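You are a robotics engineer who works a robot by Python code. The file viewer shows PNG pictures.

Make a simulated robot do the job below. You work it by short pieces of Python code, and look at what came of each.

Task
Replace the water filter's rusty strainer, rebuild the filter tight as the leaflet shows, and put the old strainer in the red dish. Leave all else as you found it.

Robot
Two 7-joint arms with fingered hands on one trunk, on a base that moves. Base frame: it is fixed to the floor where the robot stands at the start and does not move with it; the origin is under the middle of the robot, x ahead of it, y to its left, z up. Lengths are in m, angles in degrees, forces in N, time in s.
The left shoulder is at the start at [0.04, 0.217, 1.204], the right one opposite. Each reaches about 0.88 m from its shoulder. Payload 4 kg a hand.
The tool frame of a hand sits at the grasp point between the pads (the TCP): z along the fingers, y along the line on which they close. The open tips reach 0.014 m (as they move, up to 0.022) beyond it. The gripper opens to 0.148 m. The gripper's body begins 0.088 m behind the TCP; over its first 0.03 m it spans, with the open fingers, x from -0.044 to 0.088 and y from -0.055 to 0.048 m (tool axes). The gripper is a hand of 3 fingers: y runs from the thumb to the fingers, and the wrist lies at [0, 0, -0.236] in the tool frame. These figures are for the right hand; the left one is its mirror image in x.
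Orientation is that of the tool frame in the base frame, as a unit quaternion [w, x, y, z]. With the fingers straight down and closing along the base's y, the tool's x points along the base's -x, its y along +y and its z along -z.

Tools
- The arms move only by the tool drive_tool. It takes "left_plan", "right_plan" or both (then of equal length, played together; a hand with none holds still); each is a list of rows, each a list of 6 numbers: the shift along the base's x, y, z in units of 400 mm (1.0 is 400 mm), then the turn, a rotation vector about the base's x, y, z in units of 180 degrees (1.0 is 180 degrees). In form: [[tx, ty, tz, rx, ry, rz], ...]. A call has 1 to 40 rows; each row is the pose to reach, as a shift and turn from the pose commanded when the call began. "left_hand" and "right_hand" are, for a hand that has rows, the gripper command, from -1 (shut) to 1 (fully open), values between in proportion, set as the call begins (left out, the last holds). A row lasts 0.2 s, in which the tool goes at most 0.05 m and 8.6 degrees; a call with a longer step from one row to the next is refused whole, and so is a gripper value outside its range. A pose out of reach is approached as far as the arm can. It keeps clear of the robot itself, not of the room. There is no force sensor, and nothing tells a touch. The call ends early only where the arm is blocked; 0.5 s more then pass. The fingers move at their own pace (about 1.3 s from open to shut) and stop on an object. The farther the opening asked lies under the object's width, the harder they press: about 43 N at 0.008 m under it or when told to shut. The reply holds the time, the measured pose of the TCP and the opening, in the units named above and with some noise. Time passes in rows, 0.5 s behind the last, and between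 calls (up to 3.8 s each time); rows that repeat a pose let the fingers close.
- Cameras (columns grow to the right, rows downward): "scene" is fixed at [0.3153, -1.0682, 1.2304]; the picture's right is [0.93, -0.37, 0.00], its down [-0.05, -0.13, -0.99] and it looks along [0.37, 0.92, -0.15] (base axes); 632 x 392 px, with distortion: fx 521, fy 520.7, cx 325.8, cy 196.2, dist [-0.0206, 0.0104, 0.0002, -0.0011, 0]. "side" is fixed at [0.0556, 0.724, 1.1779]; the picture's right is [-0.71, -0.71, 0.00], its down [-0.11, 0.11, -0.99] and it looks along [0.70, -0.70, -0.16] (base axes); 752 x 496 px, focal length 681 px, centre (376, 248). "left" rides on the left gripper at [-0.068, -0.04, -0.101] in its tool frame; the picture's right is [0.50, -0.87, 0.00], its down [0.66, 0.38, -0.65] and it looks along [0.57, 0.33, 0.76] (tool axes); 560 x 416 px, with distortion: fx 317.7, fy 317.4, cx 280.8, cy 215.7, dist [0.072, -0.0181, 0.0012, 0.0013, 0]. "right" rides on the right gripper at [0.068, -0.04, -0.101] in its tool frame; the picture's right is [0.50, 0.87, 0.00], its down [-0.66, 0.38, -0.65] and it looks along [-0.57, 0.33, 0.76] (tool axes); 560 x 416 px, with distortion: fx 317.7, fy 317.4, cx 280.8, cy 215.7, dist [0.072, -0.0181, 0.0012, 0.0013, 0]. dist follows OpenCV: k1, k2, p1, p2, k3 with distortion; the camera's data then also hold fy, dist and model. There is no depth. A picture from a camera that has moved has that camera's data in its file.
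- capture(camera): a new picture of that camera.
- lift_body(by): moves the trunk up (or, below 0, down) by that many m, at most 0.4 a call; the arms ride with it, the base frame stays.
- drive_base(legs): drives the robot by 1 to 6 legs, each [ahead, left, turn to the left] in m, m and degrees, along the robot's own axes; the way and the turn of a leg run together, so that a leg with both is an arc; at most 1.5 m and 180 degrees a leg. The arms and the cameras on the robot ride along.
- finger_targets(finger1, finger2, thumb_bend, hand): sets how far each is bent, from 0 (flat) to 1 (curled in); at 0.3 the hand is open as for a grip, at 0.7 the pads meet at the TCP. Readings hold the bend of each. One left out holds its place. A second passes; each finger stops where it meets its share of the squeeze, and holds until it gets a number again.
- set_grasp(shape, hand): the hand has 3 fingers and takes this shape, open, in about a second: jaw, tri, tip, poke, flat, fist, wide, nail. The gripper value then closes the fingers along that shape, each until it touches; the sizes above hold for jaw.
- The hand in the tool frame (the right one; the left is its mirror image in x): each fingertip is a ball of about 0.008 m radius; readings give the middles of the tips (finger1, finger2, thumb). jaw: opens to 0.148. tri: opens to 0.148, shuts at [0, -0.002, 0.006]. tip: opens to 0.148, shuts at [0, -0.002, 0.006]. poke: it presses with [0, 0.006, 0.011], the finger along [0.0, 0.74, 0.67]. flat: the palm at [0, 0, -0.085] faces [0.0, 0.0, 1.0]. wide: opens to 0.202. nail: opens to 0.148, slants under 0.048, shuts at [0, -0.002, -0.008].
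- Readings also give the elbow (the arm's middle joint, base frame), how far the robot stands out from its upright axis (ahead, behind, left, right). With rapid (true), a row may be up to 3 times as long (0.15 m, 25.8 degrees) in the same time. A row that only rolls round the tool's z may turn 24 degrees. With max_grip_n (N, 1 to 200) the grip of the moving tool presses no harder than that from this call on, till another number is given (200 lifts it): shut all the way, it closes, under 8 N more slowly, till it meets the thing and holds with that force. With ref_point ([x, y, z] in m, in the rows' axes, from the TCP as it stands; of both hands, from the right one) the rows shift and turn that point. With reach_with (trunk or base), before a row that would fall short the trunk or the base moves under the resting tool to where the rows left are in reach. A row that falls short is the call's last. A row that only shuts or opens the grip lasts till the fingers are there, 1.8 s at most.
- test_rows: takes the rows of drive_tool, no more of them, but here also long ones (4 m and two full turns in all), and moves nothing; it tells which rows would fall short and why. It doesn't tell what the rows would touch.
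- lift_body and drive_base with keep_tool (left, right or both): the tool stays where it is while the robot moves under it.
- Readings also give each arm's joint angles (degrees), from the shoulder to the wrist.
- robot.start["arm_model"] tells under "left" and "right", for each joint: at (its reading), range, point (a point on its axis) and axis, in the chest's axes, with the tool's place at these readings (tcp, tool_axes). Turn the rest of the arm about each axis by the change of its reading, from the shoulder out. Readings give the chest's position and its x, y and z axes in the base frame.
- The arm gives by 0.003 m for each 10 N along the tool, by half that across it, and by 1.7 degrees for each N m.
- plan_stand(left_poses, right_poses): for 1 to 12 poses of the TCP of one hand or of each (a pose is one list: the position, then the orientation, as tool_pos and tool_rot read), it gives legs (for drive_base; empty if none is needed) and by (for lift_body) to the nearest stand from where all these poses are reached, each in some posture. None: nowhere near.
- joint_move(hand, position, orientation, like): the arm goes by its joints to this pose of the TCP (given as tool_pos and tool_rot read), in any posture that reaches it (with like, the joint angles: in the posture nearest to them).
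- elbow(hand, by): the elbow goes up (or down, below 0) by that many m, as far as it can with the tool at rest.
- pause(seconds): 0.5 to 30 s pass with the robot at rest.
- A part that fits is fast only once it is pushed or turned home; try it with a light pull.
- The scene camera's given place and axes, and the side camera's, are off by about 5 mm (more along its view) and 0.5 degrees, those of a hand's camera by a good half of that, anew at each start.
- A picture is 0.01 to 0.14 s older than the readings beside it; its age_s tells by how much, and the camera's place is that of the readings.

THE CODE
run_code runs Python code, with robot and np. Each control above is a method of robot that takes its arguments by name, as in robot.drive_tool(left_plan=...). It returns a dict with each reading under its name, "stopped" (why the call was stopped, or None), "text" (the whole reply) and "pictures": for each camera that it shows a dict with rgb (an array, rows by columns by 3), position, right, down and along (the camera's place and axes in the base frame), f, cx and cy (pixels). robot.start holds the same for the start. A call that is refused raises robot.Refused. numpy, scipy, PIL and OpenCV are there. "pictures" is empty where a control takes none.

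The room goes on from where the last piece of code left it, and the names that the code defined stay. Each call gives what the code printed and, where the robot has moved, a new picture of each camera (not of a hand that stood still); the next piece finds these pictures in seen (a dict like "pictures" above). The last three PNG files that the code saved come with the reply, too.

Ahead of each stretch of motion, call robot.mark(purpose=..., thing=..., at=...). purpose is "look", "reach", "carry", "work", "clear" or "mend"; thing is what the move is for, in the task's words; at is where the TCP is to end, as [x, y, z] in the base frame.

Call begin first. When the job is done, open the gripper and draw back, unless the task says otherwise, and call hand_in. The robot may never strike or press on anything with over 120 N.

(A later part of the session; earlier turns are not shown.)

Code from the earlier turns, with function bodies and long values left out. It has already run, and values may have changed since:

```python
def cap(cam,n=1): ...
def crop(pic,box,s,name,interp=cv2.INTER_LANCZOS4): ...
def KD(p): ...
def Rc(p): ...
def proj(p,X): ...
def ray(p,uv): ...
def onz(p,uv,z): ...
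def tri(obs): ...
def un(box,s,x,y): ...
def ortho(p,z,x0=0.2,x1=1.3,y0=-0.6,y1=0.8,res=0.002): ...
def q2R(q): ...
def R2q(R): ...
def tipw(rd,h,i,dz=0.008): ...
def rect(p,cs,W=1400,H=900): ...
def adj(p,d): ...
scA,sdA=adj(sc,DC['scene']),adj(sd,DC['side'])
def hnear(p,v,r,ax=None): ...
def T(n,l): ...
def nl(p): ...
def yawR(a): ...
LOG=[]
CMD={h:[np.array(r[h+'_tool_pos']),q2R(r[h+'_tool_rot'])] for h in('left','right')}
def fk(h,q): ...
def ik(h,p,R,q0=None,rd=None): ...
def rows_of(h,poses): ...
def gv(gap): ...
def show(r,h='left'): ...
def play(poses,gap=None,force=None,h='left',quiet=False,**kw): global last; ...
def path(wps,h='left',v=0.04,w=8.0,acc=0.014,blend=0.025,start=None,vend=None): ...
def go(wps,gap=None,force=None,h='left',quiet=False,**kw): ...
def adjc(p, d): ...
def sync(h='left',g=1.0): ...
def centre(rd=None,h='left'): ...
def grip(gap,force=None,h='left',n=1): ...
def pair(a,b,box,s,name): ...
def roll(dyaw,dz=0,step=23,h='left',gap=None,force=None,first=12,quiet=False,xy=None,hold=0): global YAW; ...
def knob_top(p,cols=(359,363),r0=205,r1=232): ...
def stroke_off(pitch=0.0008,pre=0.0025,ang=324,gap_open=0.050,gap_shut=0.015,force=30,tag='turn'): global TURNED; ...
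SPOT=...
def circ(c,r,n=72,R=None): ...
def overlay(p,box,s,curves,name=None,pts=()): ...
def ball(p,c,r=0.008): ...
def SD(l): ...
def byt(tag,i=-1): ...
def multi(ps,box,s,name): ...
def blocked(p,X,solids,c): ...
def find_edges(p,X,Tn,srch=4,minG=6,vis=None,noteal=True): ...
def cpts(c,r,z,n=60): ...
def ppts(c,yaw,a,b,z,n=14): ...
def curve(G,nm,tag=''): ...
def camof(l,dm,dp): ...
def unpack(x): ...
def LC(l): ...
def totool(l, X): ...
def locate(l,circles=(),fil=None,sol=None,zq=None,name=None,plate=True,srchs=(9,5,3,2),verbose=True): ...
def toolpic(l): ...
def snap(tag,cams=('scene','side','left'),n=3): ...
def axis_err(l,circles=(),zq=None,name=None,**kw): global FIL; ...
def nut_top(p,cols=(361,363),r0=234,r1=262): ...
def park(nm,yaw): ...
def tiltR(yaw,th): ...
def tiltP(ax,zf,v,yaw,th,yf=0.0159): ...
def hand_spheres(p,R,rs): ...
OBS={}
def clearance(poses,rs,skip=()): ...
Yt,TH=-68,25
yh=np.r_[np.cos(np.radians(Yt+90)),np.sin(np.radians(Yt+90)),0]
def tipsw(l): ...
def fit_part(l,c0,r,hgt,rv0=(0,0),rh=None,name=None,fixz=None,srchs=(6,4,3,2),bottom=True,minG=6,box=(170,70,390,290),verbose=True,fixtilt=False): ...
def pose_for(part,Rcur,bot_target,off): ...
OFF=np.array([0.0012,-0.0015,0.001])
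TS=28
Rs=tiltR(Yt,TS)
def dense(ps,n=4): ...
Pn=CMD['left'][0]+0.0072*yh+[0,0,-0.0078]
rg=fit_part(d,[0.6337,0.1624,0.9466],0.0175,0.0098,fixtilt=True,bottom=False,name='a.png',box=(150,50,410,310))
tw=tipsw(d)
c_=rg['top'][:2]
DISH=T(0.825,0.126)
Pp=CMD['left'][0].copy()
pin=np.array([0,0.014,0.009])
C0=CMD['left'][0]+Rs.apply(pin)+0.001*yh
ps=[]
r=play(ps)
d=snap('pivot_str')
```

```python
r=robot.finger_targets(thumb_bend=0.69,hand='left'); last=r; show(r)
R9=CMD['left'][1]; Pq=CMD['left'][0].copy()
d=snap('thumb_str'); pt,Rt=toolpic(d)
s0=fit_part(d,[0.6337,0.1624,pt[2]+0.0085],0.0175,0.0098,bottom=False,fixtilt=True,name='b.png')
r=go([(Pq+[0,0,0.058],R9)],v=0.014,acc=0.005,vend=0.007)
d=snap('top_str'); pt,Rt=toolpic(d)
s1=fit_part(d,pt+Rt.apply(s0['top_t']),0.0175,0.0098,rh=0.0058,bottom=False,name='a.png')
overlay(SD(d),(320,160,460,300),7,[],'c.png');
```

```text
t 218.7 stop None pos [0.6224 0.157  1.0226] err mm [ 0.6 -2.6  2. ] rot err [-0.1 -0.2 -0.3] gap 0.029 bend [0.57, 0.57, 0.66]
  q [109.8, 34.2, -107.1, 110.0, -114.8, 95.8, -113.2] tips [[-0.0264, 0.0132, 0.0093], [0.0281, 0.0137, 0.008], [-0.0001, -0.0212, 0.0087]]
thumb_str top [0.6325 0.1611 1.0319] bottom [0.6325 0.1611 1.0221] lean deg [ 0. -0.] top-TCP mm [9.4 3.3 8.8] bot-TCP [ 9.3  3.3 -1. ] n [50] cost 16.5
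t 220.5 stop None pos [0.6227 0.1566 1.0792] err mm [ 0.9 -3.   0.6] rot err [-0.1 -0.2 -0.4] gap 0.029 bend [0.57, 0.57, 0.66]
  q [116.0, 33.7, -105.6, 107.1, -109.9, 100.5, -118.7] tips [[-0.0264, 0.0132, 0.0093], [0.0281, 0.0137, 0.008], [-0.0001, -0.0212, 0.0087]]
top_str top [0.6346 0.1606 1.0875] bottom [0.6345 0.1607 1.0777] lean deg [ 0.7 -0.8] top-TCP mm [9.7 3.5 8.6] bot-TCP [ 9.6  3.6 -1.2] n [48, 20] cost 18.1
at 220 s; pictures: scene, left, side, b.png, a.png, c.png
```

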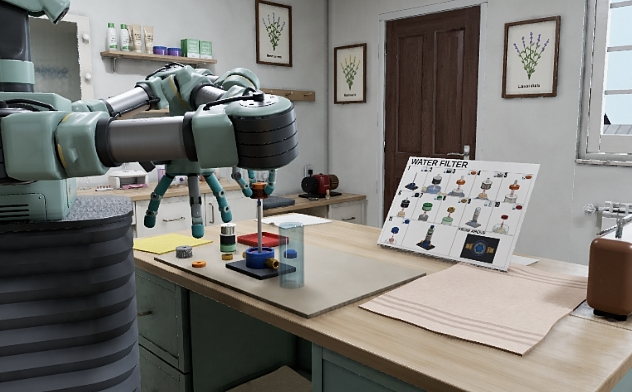

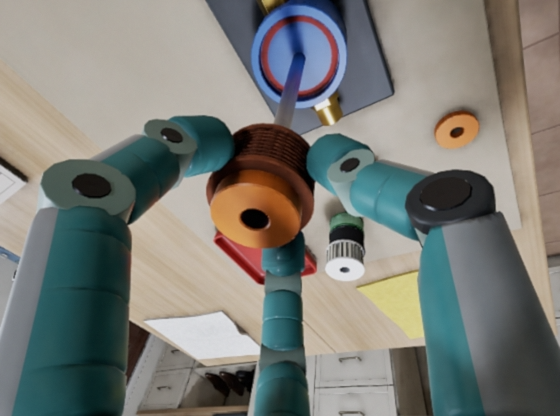

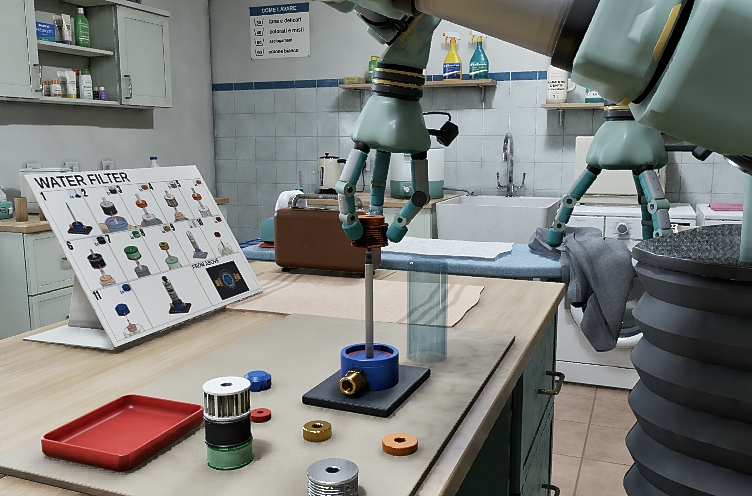

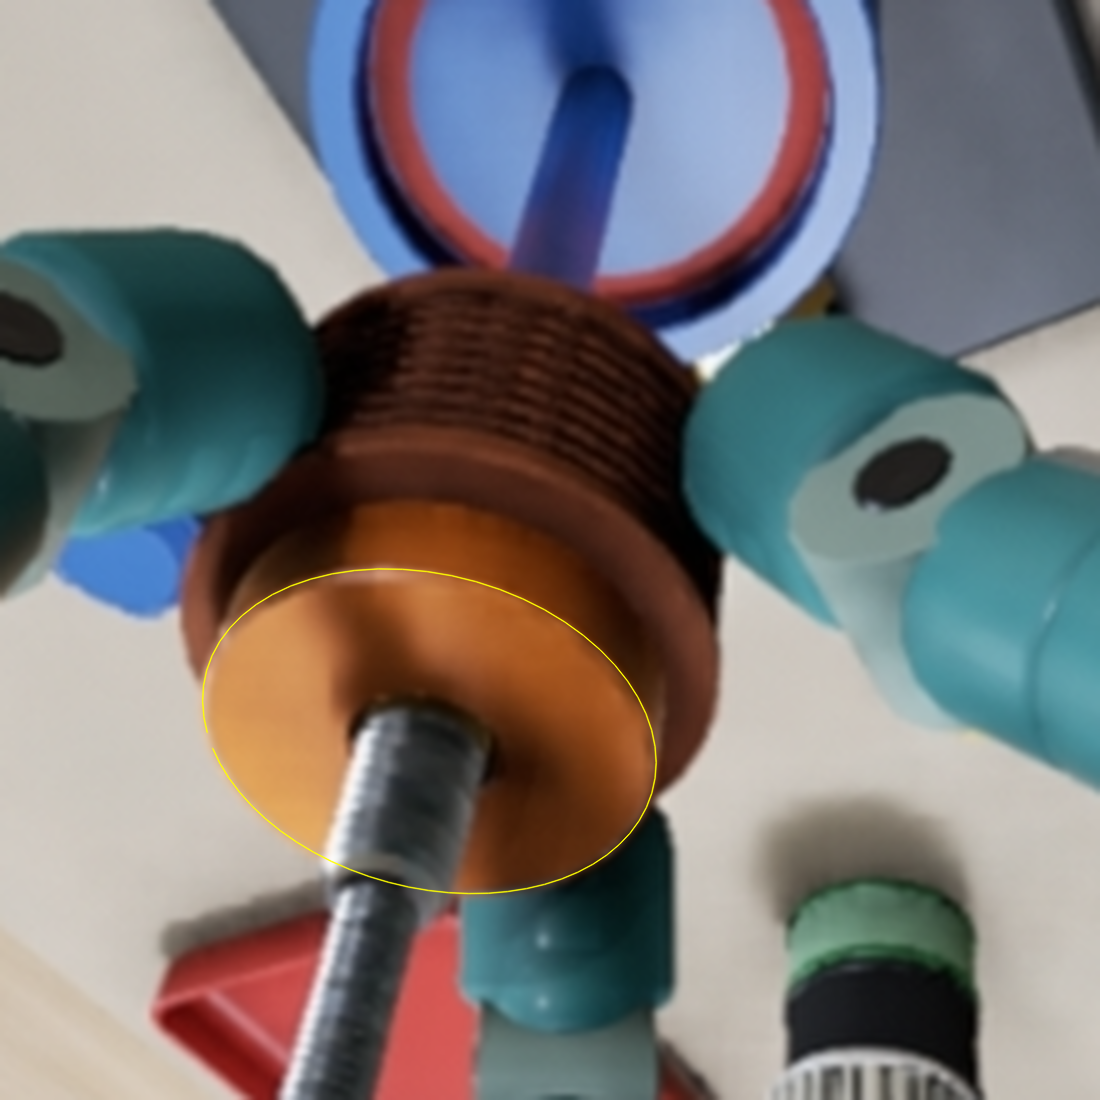

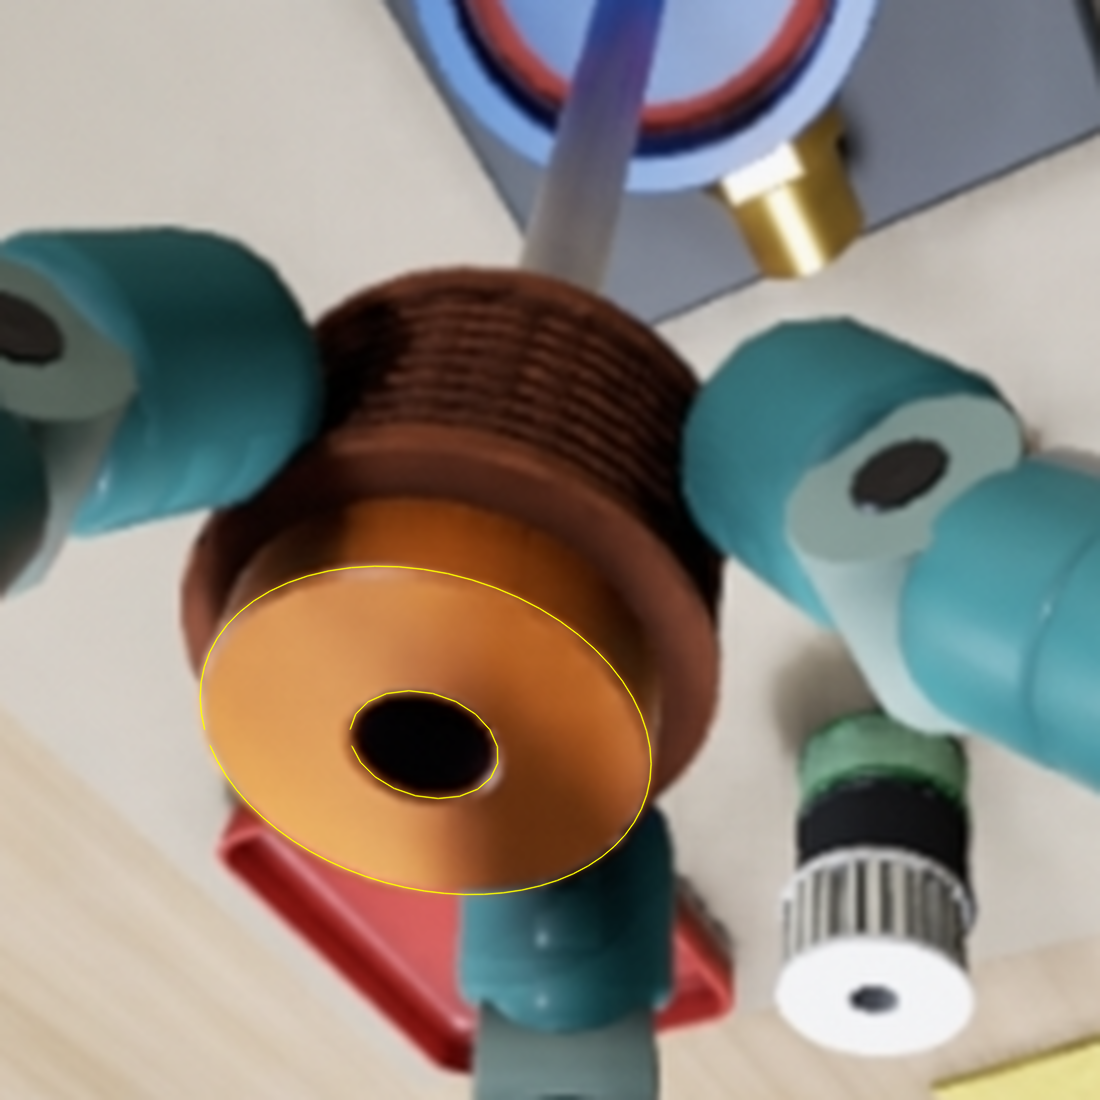

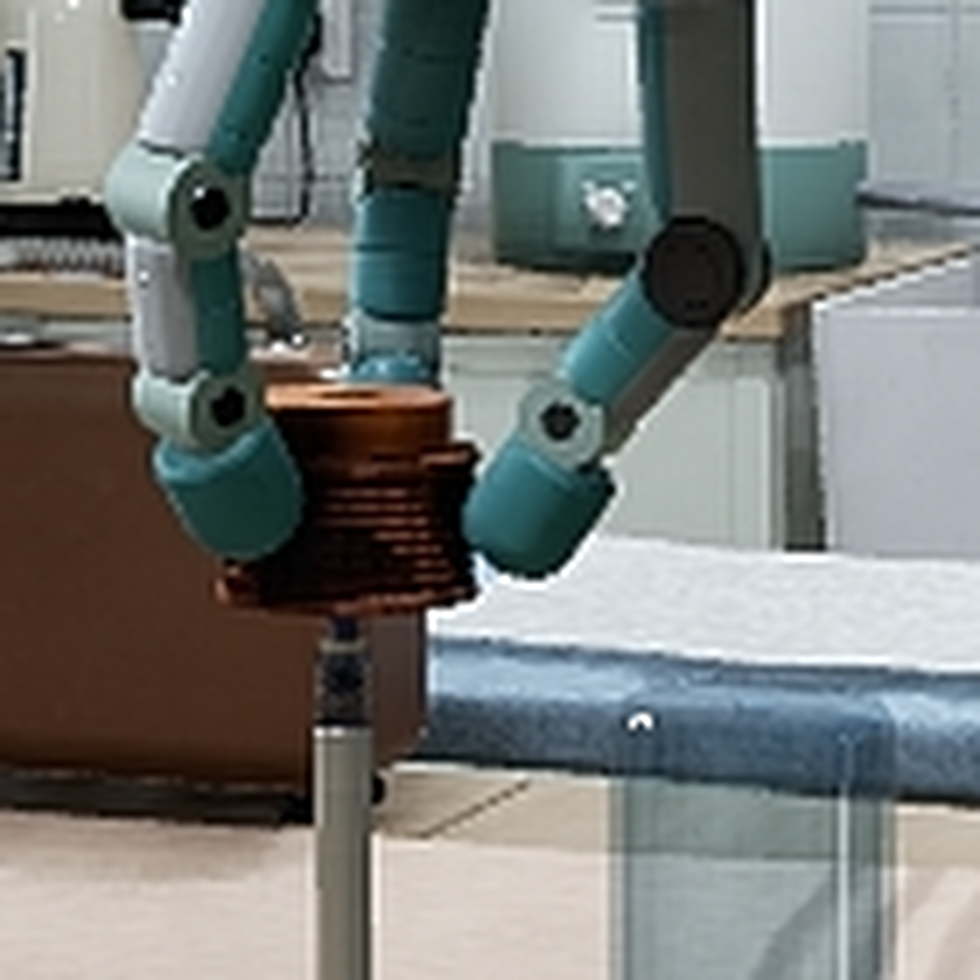

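```python
for i,(n_,l_) in enumerate([(n_,l_) for n_ in np.linspace(.772,.876,9) for l_ in(.064,.188)]+[(n_,l_) for n_ in(.772,.876) for l_ in np.linspace(.064,.188,11)]): OBS['rim%d'%i]=(T(n_,l_),0.003,0.891)
def cl(ps,rs,skip=()):
    c=clearance(dense(ps,3),rs,skip); rim=[v for k_,v in c.items() if k_.startswith('rim')]
    c={k_:v for k_,v in c.items() if not k_.startswith('rim')}
    if rim: c['rim']=min(rim)
    return {k_:(float(v[0]),v[1],v[2]) for k_,v in c.items()}
Rd=tiltR(-15,9); bt=R9.inv().apply(s1['bot']-toolpic(d)[0]+[0,0,-0.025])
Pd=np.r_[DISH,0.874+0.006]-Rd.apply(bt)-OFF; print(Pd,ik('left',Pd,Rd))
ps=path([(Pq+[0,0,0.105],R9),(np.r_[Pd[:2],1.09],tiltR(-25,9)),(Pd,Rd)],blend=0.025,acc=0.007,vend=0.006,v=0.035)
print(len(ps),cl(ps[3:],[0.031,0.031,0.021]),cl([ps[-1]]*1,[0.04]*3) if 0 else '',robot.test_rows(left_plan=rows_of('left',ps))['text'])
print({k_:v for k_,v in clearance([(Pd-[0,0,0.006],Rd)],[0.039]*3).items() if v[0]<15})
```

```text
[0.7084 0.4262 0.9052] (array([  95.3,   46.4, -113.7,   69.9, -114.4,   88. , -106.9]), 0.0)
20 {'mat': (14.7, 50, 'f270'), 'tip': (20.0, 0, 'f150'), 'rim': (13.9, 50, 'f150')}  every row is in reach
left fingertips at the last pose, as now bent (base frame): [[0.738, 0.432, 0.899], [0.685, 0.447, 0.9], [0.703, 0.407, 0.894]]
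{'mat': (np.float64(5.9), 0, 'f270'), 'rim0': (np.float64(8.1), 0, 'f270'), 'rim2': (np.float64(3.7), 0, 'f270'), 'rim4': (np.float64(7.1), 0, 'f270'), 'rim18': (np.float64(8.1), 0, 'f270'), 'rim19': (np.float64(3.5), 0, 'f270'), 'rim20': (np.float64(5.2), 0, 'f270'), 'rim21': (np.float64(11.5), 0, 'f270'), 'rim32': (np.float64(8.6), 0, 'f150'), 'rim33': (np.float64(4.7), 0, 'f150'), 'rim34': (np.float64(7.8), 0, 'f150')}
at 220 s; pictures: scene, side
```

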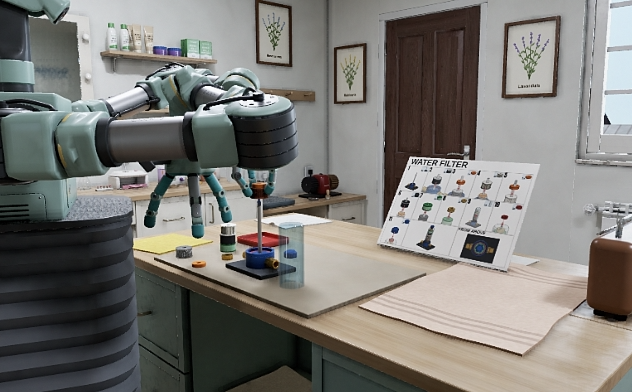

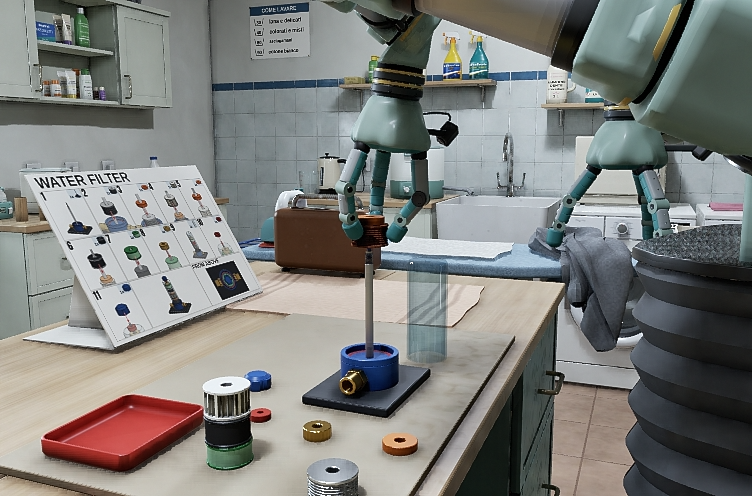

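```python
r=play(ps)
d=snap('str_low'); pt,Rt=toolpic(d); print(pt-CMD['left'][0])
s2=fit_part(d,pt+Rt.apply(s1['top_t']),0.0175,0.0098,rh=0.0058,bottom=False,name='a.png')
u,v=proj(sdA,[*DISH,0.89])[0].astype(int); crop(d['side'],(max(u-90,0),v-70,u+90,min(v+55,496)),6,'c.png')
```

```text
t 225.3 stop None pos [0.7086 0.4266 0.9065] err mm [0.2 0.4 1.3] rot err [0. 0. 0.] gap 0.029 bend [0.57, 0.57, 0.66]
  q [96.2, 47.2, -114.1, 72.1, -114.8, 88.1, -105.6] tips [[-0.0264, 0.0132, 0.0093], [0.0269, 0.0144, 0.0084], [-0.0001, -0.0212, 0.0087]]
[ 0.0019 -0.0005  0.0018]
str_low top [0.7132 0.4363 0.9149] bottom [0.713  0.4365 0.9051] lean deg [ 1.2 -1. ] top-TCP mm [ 2.9 10.5  7.9] bot-TCP [ 2.7 10.7 -1.9] n [52, 20] cost 10.7
at 225 s; pictures: scene, left, side, a.png, c.png
```

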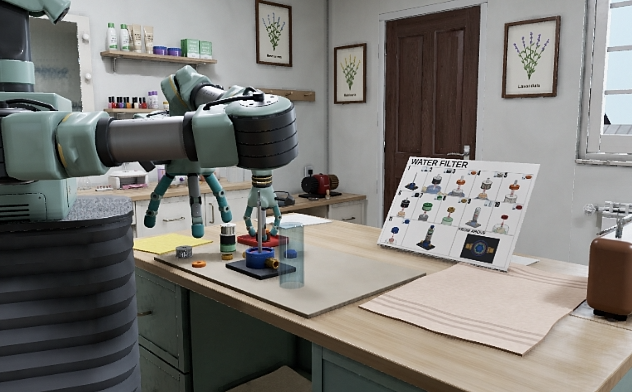

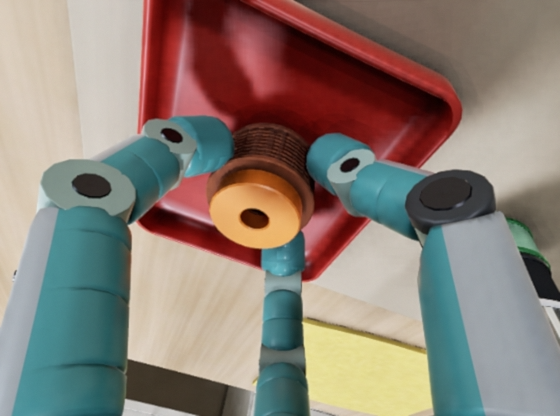

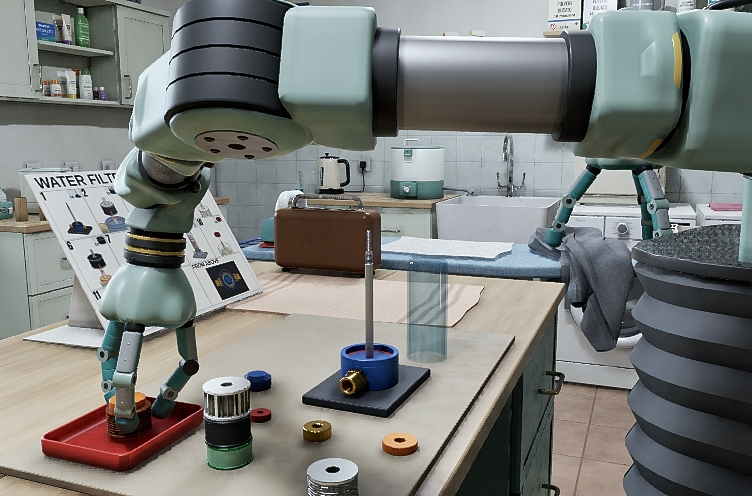

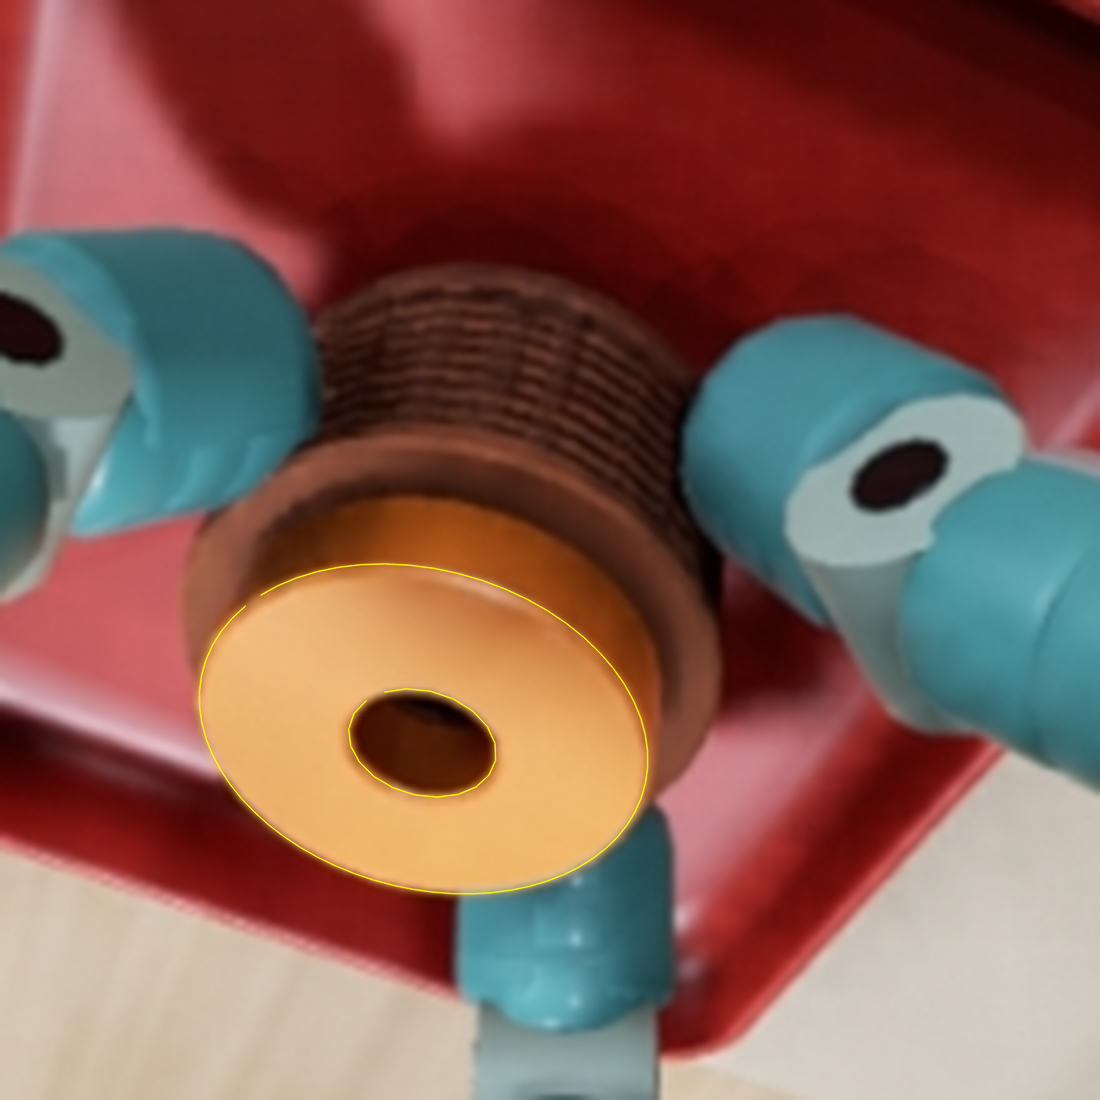

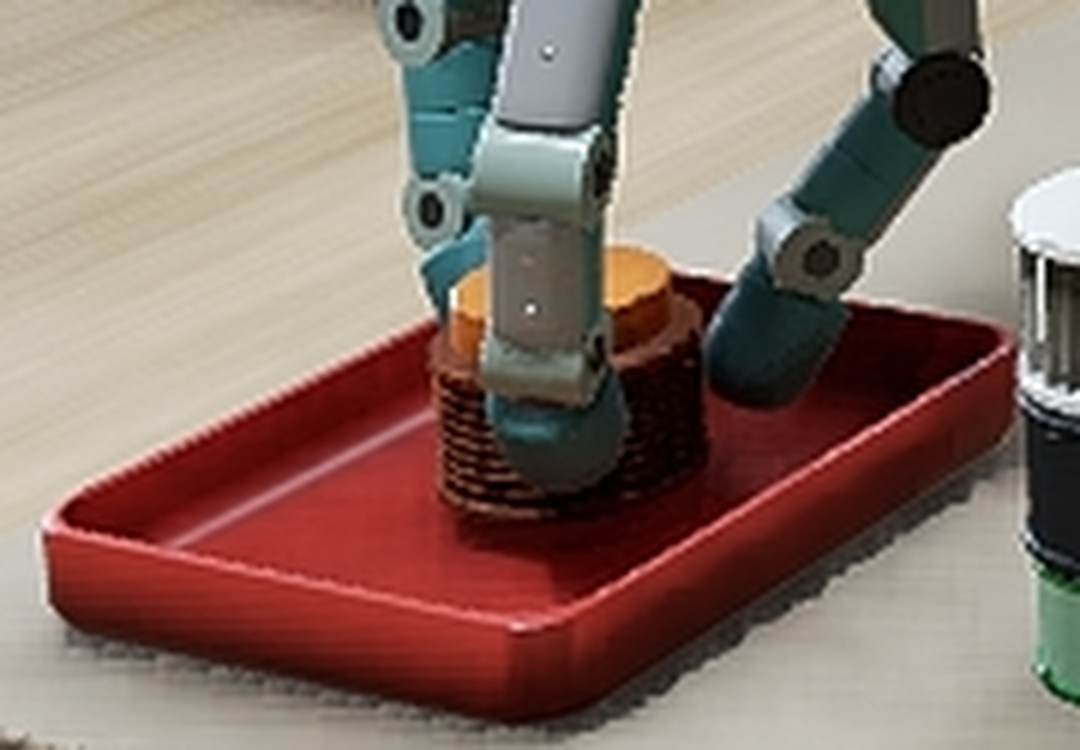

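```python
print(OBS.keys() if isinstance(OBS,dict) else type(OBS))
from PIL import Image
l=LOG[-1]
Image.fromarray(l['left']['rgb']).resize((1120,832),Image.LANCZOS).save('a.png')
Image.fromarray(l['side']['rgb']).resize((1504,992),Image.LANCZOS).save('b.png')
Image.fromarray(l['scene']['rgb']).resize((1264,784),Image.LANCZOS).save('c.png')
```

```text
dict_keys(['mat', 'rod', 'tip', 'cup', 'plate', 'port1', 'port2', 'bowl', 'new', 'tower', 'nut', 'washer', 'knob', 'ring', 'rim0', 'rim1', 'rim2', 'rim3', 'rim4', 'rim5', 'rim6', 'rim7', 'rim8', 'rim9', 'rim10', 'rim11', 'rim12', 'rim13', 'rim14', 'rim15', 'rim16', 'rim17', 'rim18', 'rim19', 'rim20', 'rim21', 'rim22', 'rim23', 'rim24', 'rim25', 'rim26', 'rim27', 'rim28', 'rim29', 'rim30', 'rim31', 'rim32', 'rim33', 'rim34', 'rim35', 'rim36', 'rim37', 'rim38', 'rim39'])
at 225 s; pictures: a.png, b.png, c.png
```

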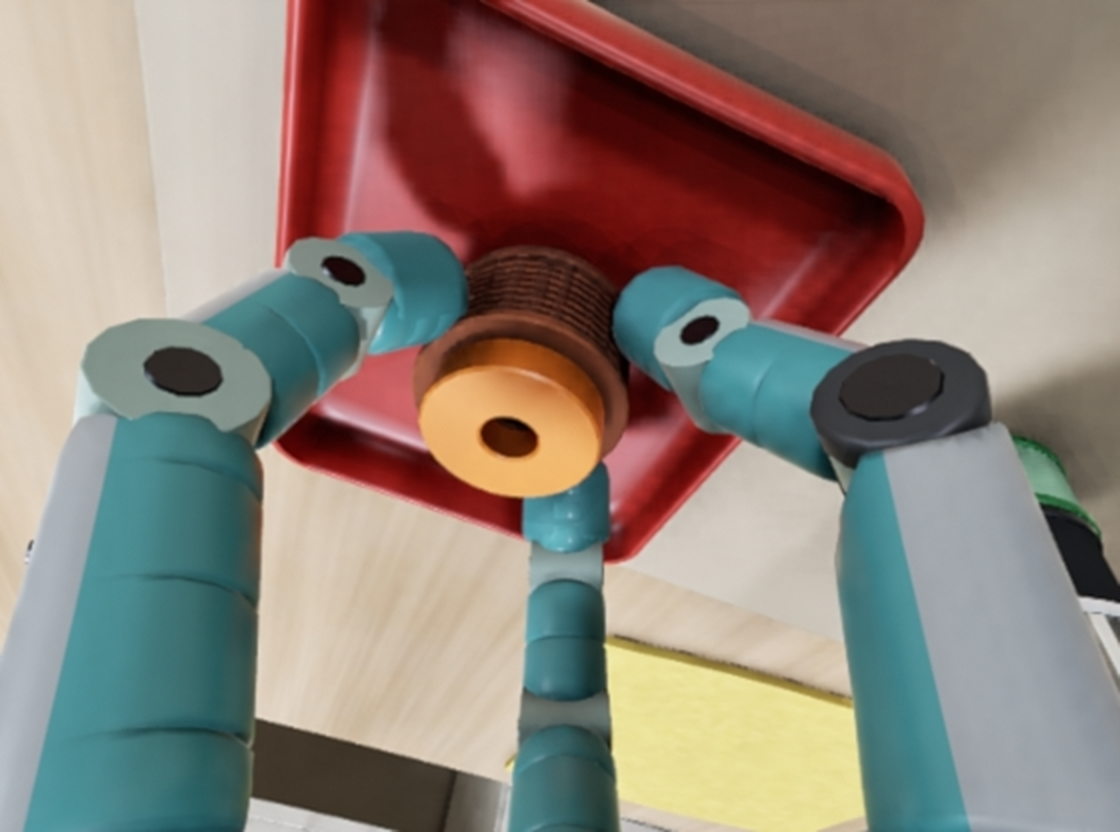

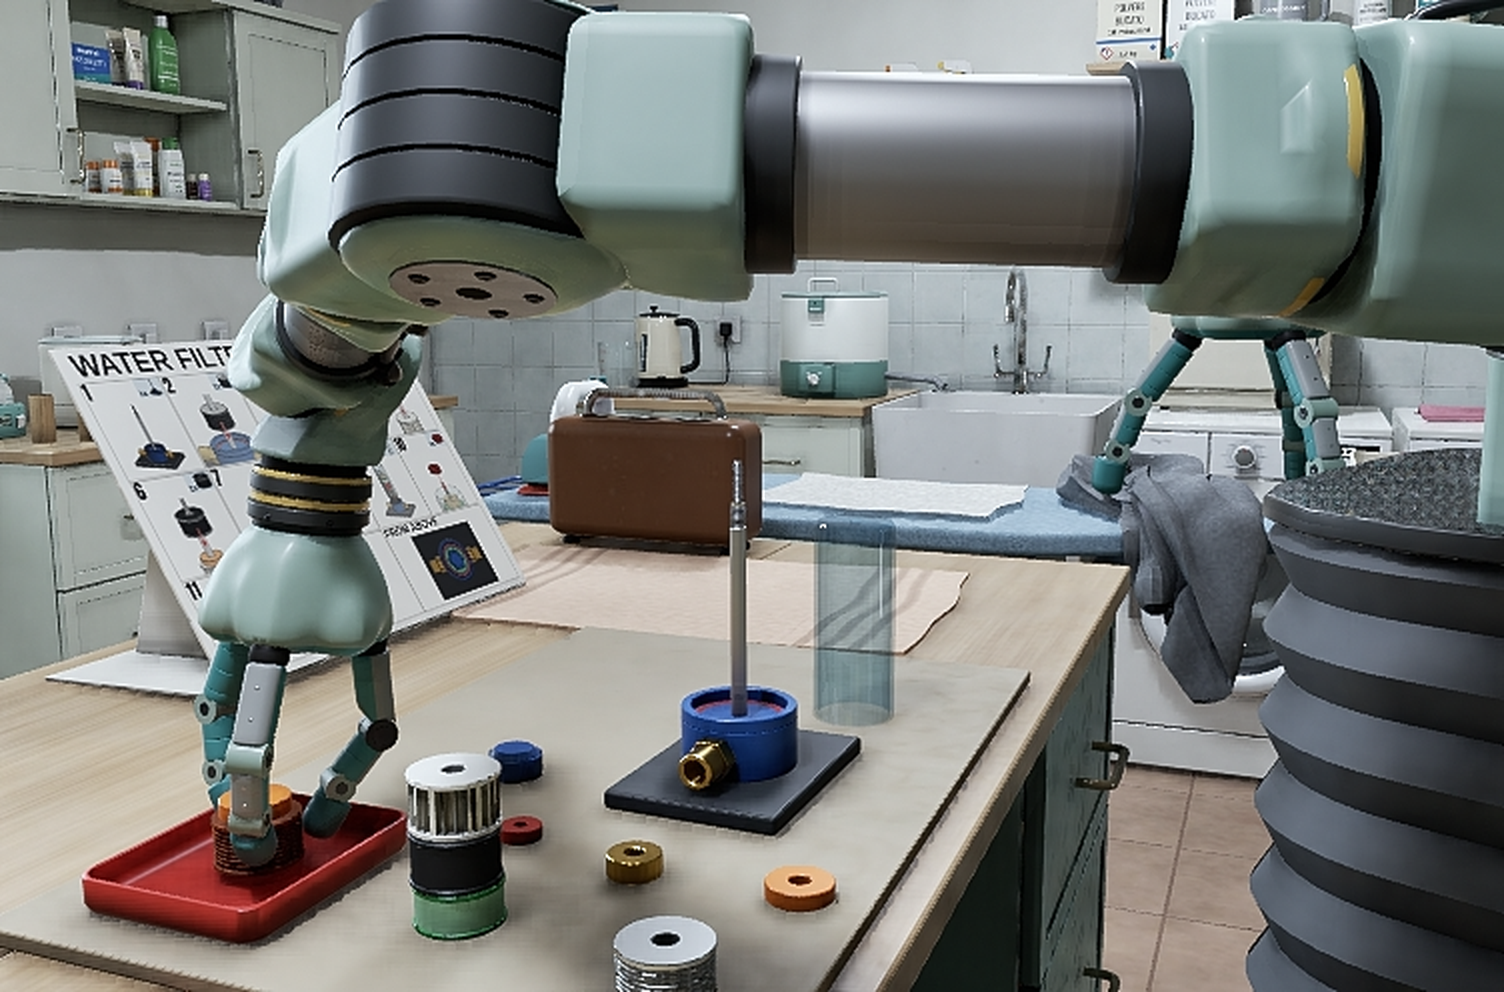

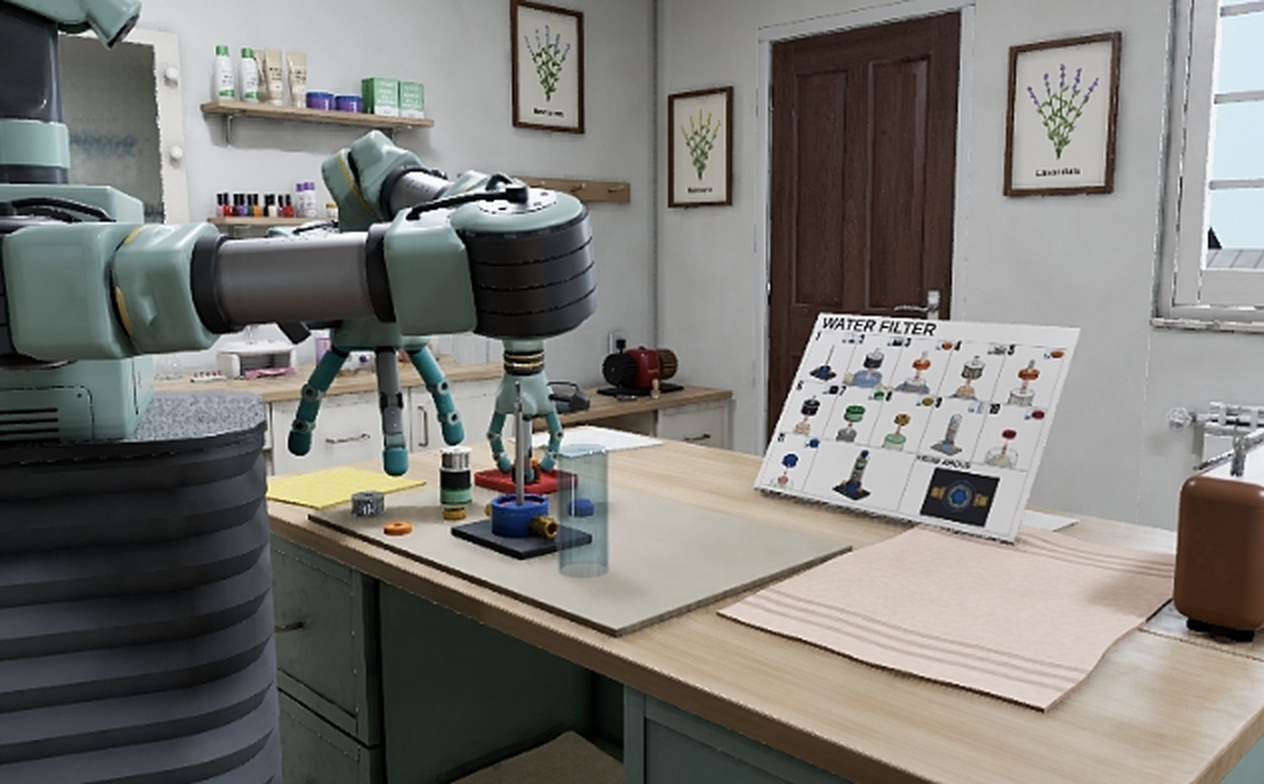

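```python
import textwrap
print(tipsw(LOG[-1]))
print({k:v for k,v in OBS.items() if not k.startswith('rim')}, OBS['rim0'])
print(SPOT, OFF)
```

```text
[[0.7395 0.433  0.8999]
 [0.6883 0.4477 0.901 ]
 [0.7053 0.4068 0.8951]]
{'mat': (array([0.6329, 0.1642]), 1.0, 0.871), 'rod': (array([0.6329, 0.1642]), 0.005, 1.045), 'tip': (array([0.6329, 0.1642]), 0.003, 1.071), 'cup': (array([0.6329, 0.1642]), 0.035, 0.92), 'plate': (array([0.6329, 0.1642]), 0.09, 0.881), 'port1': (array([0.6128, 0.2122]), 0.014, 0.909), 'port2': (array([0.653 , 0.1162]), 0.014, 0.909), 'bowl': (array([0.6665, 0.0132]), 0.029, 1.013), 'new': (array([0.474 , 0.3645]), 0.022, 0.897), 'tower': (array([0.5995, 0.39  ]), 0.023, 0.946), 'nut': (array([0.5757, 0.295 ]), 0.015, 0.884), 'washer': (array([0.6553, 0.3121]), 0.012, 0.879), 'knob': (array([0.7389, 0.2549]), 0.018, 0.889), 'ring': (array([0.4946, 0.2557]), 0.0175, 0.881)} (array([0.6875, 0.357 ]), 0.003, 0.891)
{'knob': array([0.7389, 0.2549]), 'washer': array([0.6553, 0.3121]), 'nut': array([0.5757, 0.295 ]), 'green': array([0.5956, 0.3901]), 'pleat': array([0.4954, 0.2668]), 'bowl': array([0.6665, 0.0132]), 'ring': array([0.4946, 0.2557])} [ 0.0012 -0.0015  0.001 ]
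at 225 s; pictures: none, as the robot has not moved
```

```python
robot.mark(purpose='carry',thing='old rusty strainer into the red dish',at=[0.7084,0.4262,0.8990])
p0,R0=CMD['left']
play([(p0+[0,0,-0.0035],R0),(p0+[0,0,-0.0062],R0)])
l=snap('str_down')
a=fit_part(byt('str_low'),(0.7132,0.4363,0.9149),0.0175,0.0098,rh=0.0058,bottom=False,fixtilt=True)
b=fit_part(l,(0.7132,0.4363,0.909),0.0175,0.0098,rh=0.0058,bottom=False,fixtilt=True,name='a.png')
pair(byt('str_low')['left'],l['left'],(170,70,390,290),3,'b.png')
pair(byt('str_low')['side'],l['side'],(70,370,200,470),5,'c.png')
```

```text
t 226.3 stop None pos [0.7095 0.425  0.9001] err mm [ 1.1 -1.2  1.1] rot err [0. 0. 0.] gap 0.029 bend [0.57, 0.57, 0.66]
  q [95.6, 47.0, -114.0, 71.9, -114.9, 87.5, -105.2] tips [[-0.0264, 0.0132, 0.0093], [0.0269, 0.0144, 0.0084], [-0.0001, -0.0212, 0.0087]]
str_low top [0.7136 0.4356 0.9157] bottom [0.7136 0.4356 0.9059] lean deg [ 0.1 -0.1] top-TCP mm [3.3 9.8 8.6] bot-TCP [ 3.3  9.8 -1.2] n [52, 20] cost 18.9
str_down top [0.7144 0.4336 0.9098] bottom [0.7144 0.4336 0.9   ] lean deg [ 0.1 -0.1] top-TCP mm [3.3 9.8 8.5] bot-TCP [ 3.2  9.8 -1.3] n [51, 20] cost 18.7
at 226 s; pictures: scene, left, side, a.png, b.png, c.png
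```

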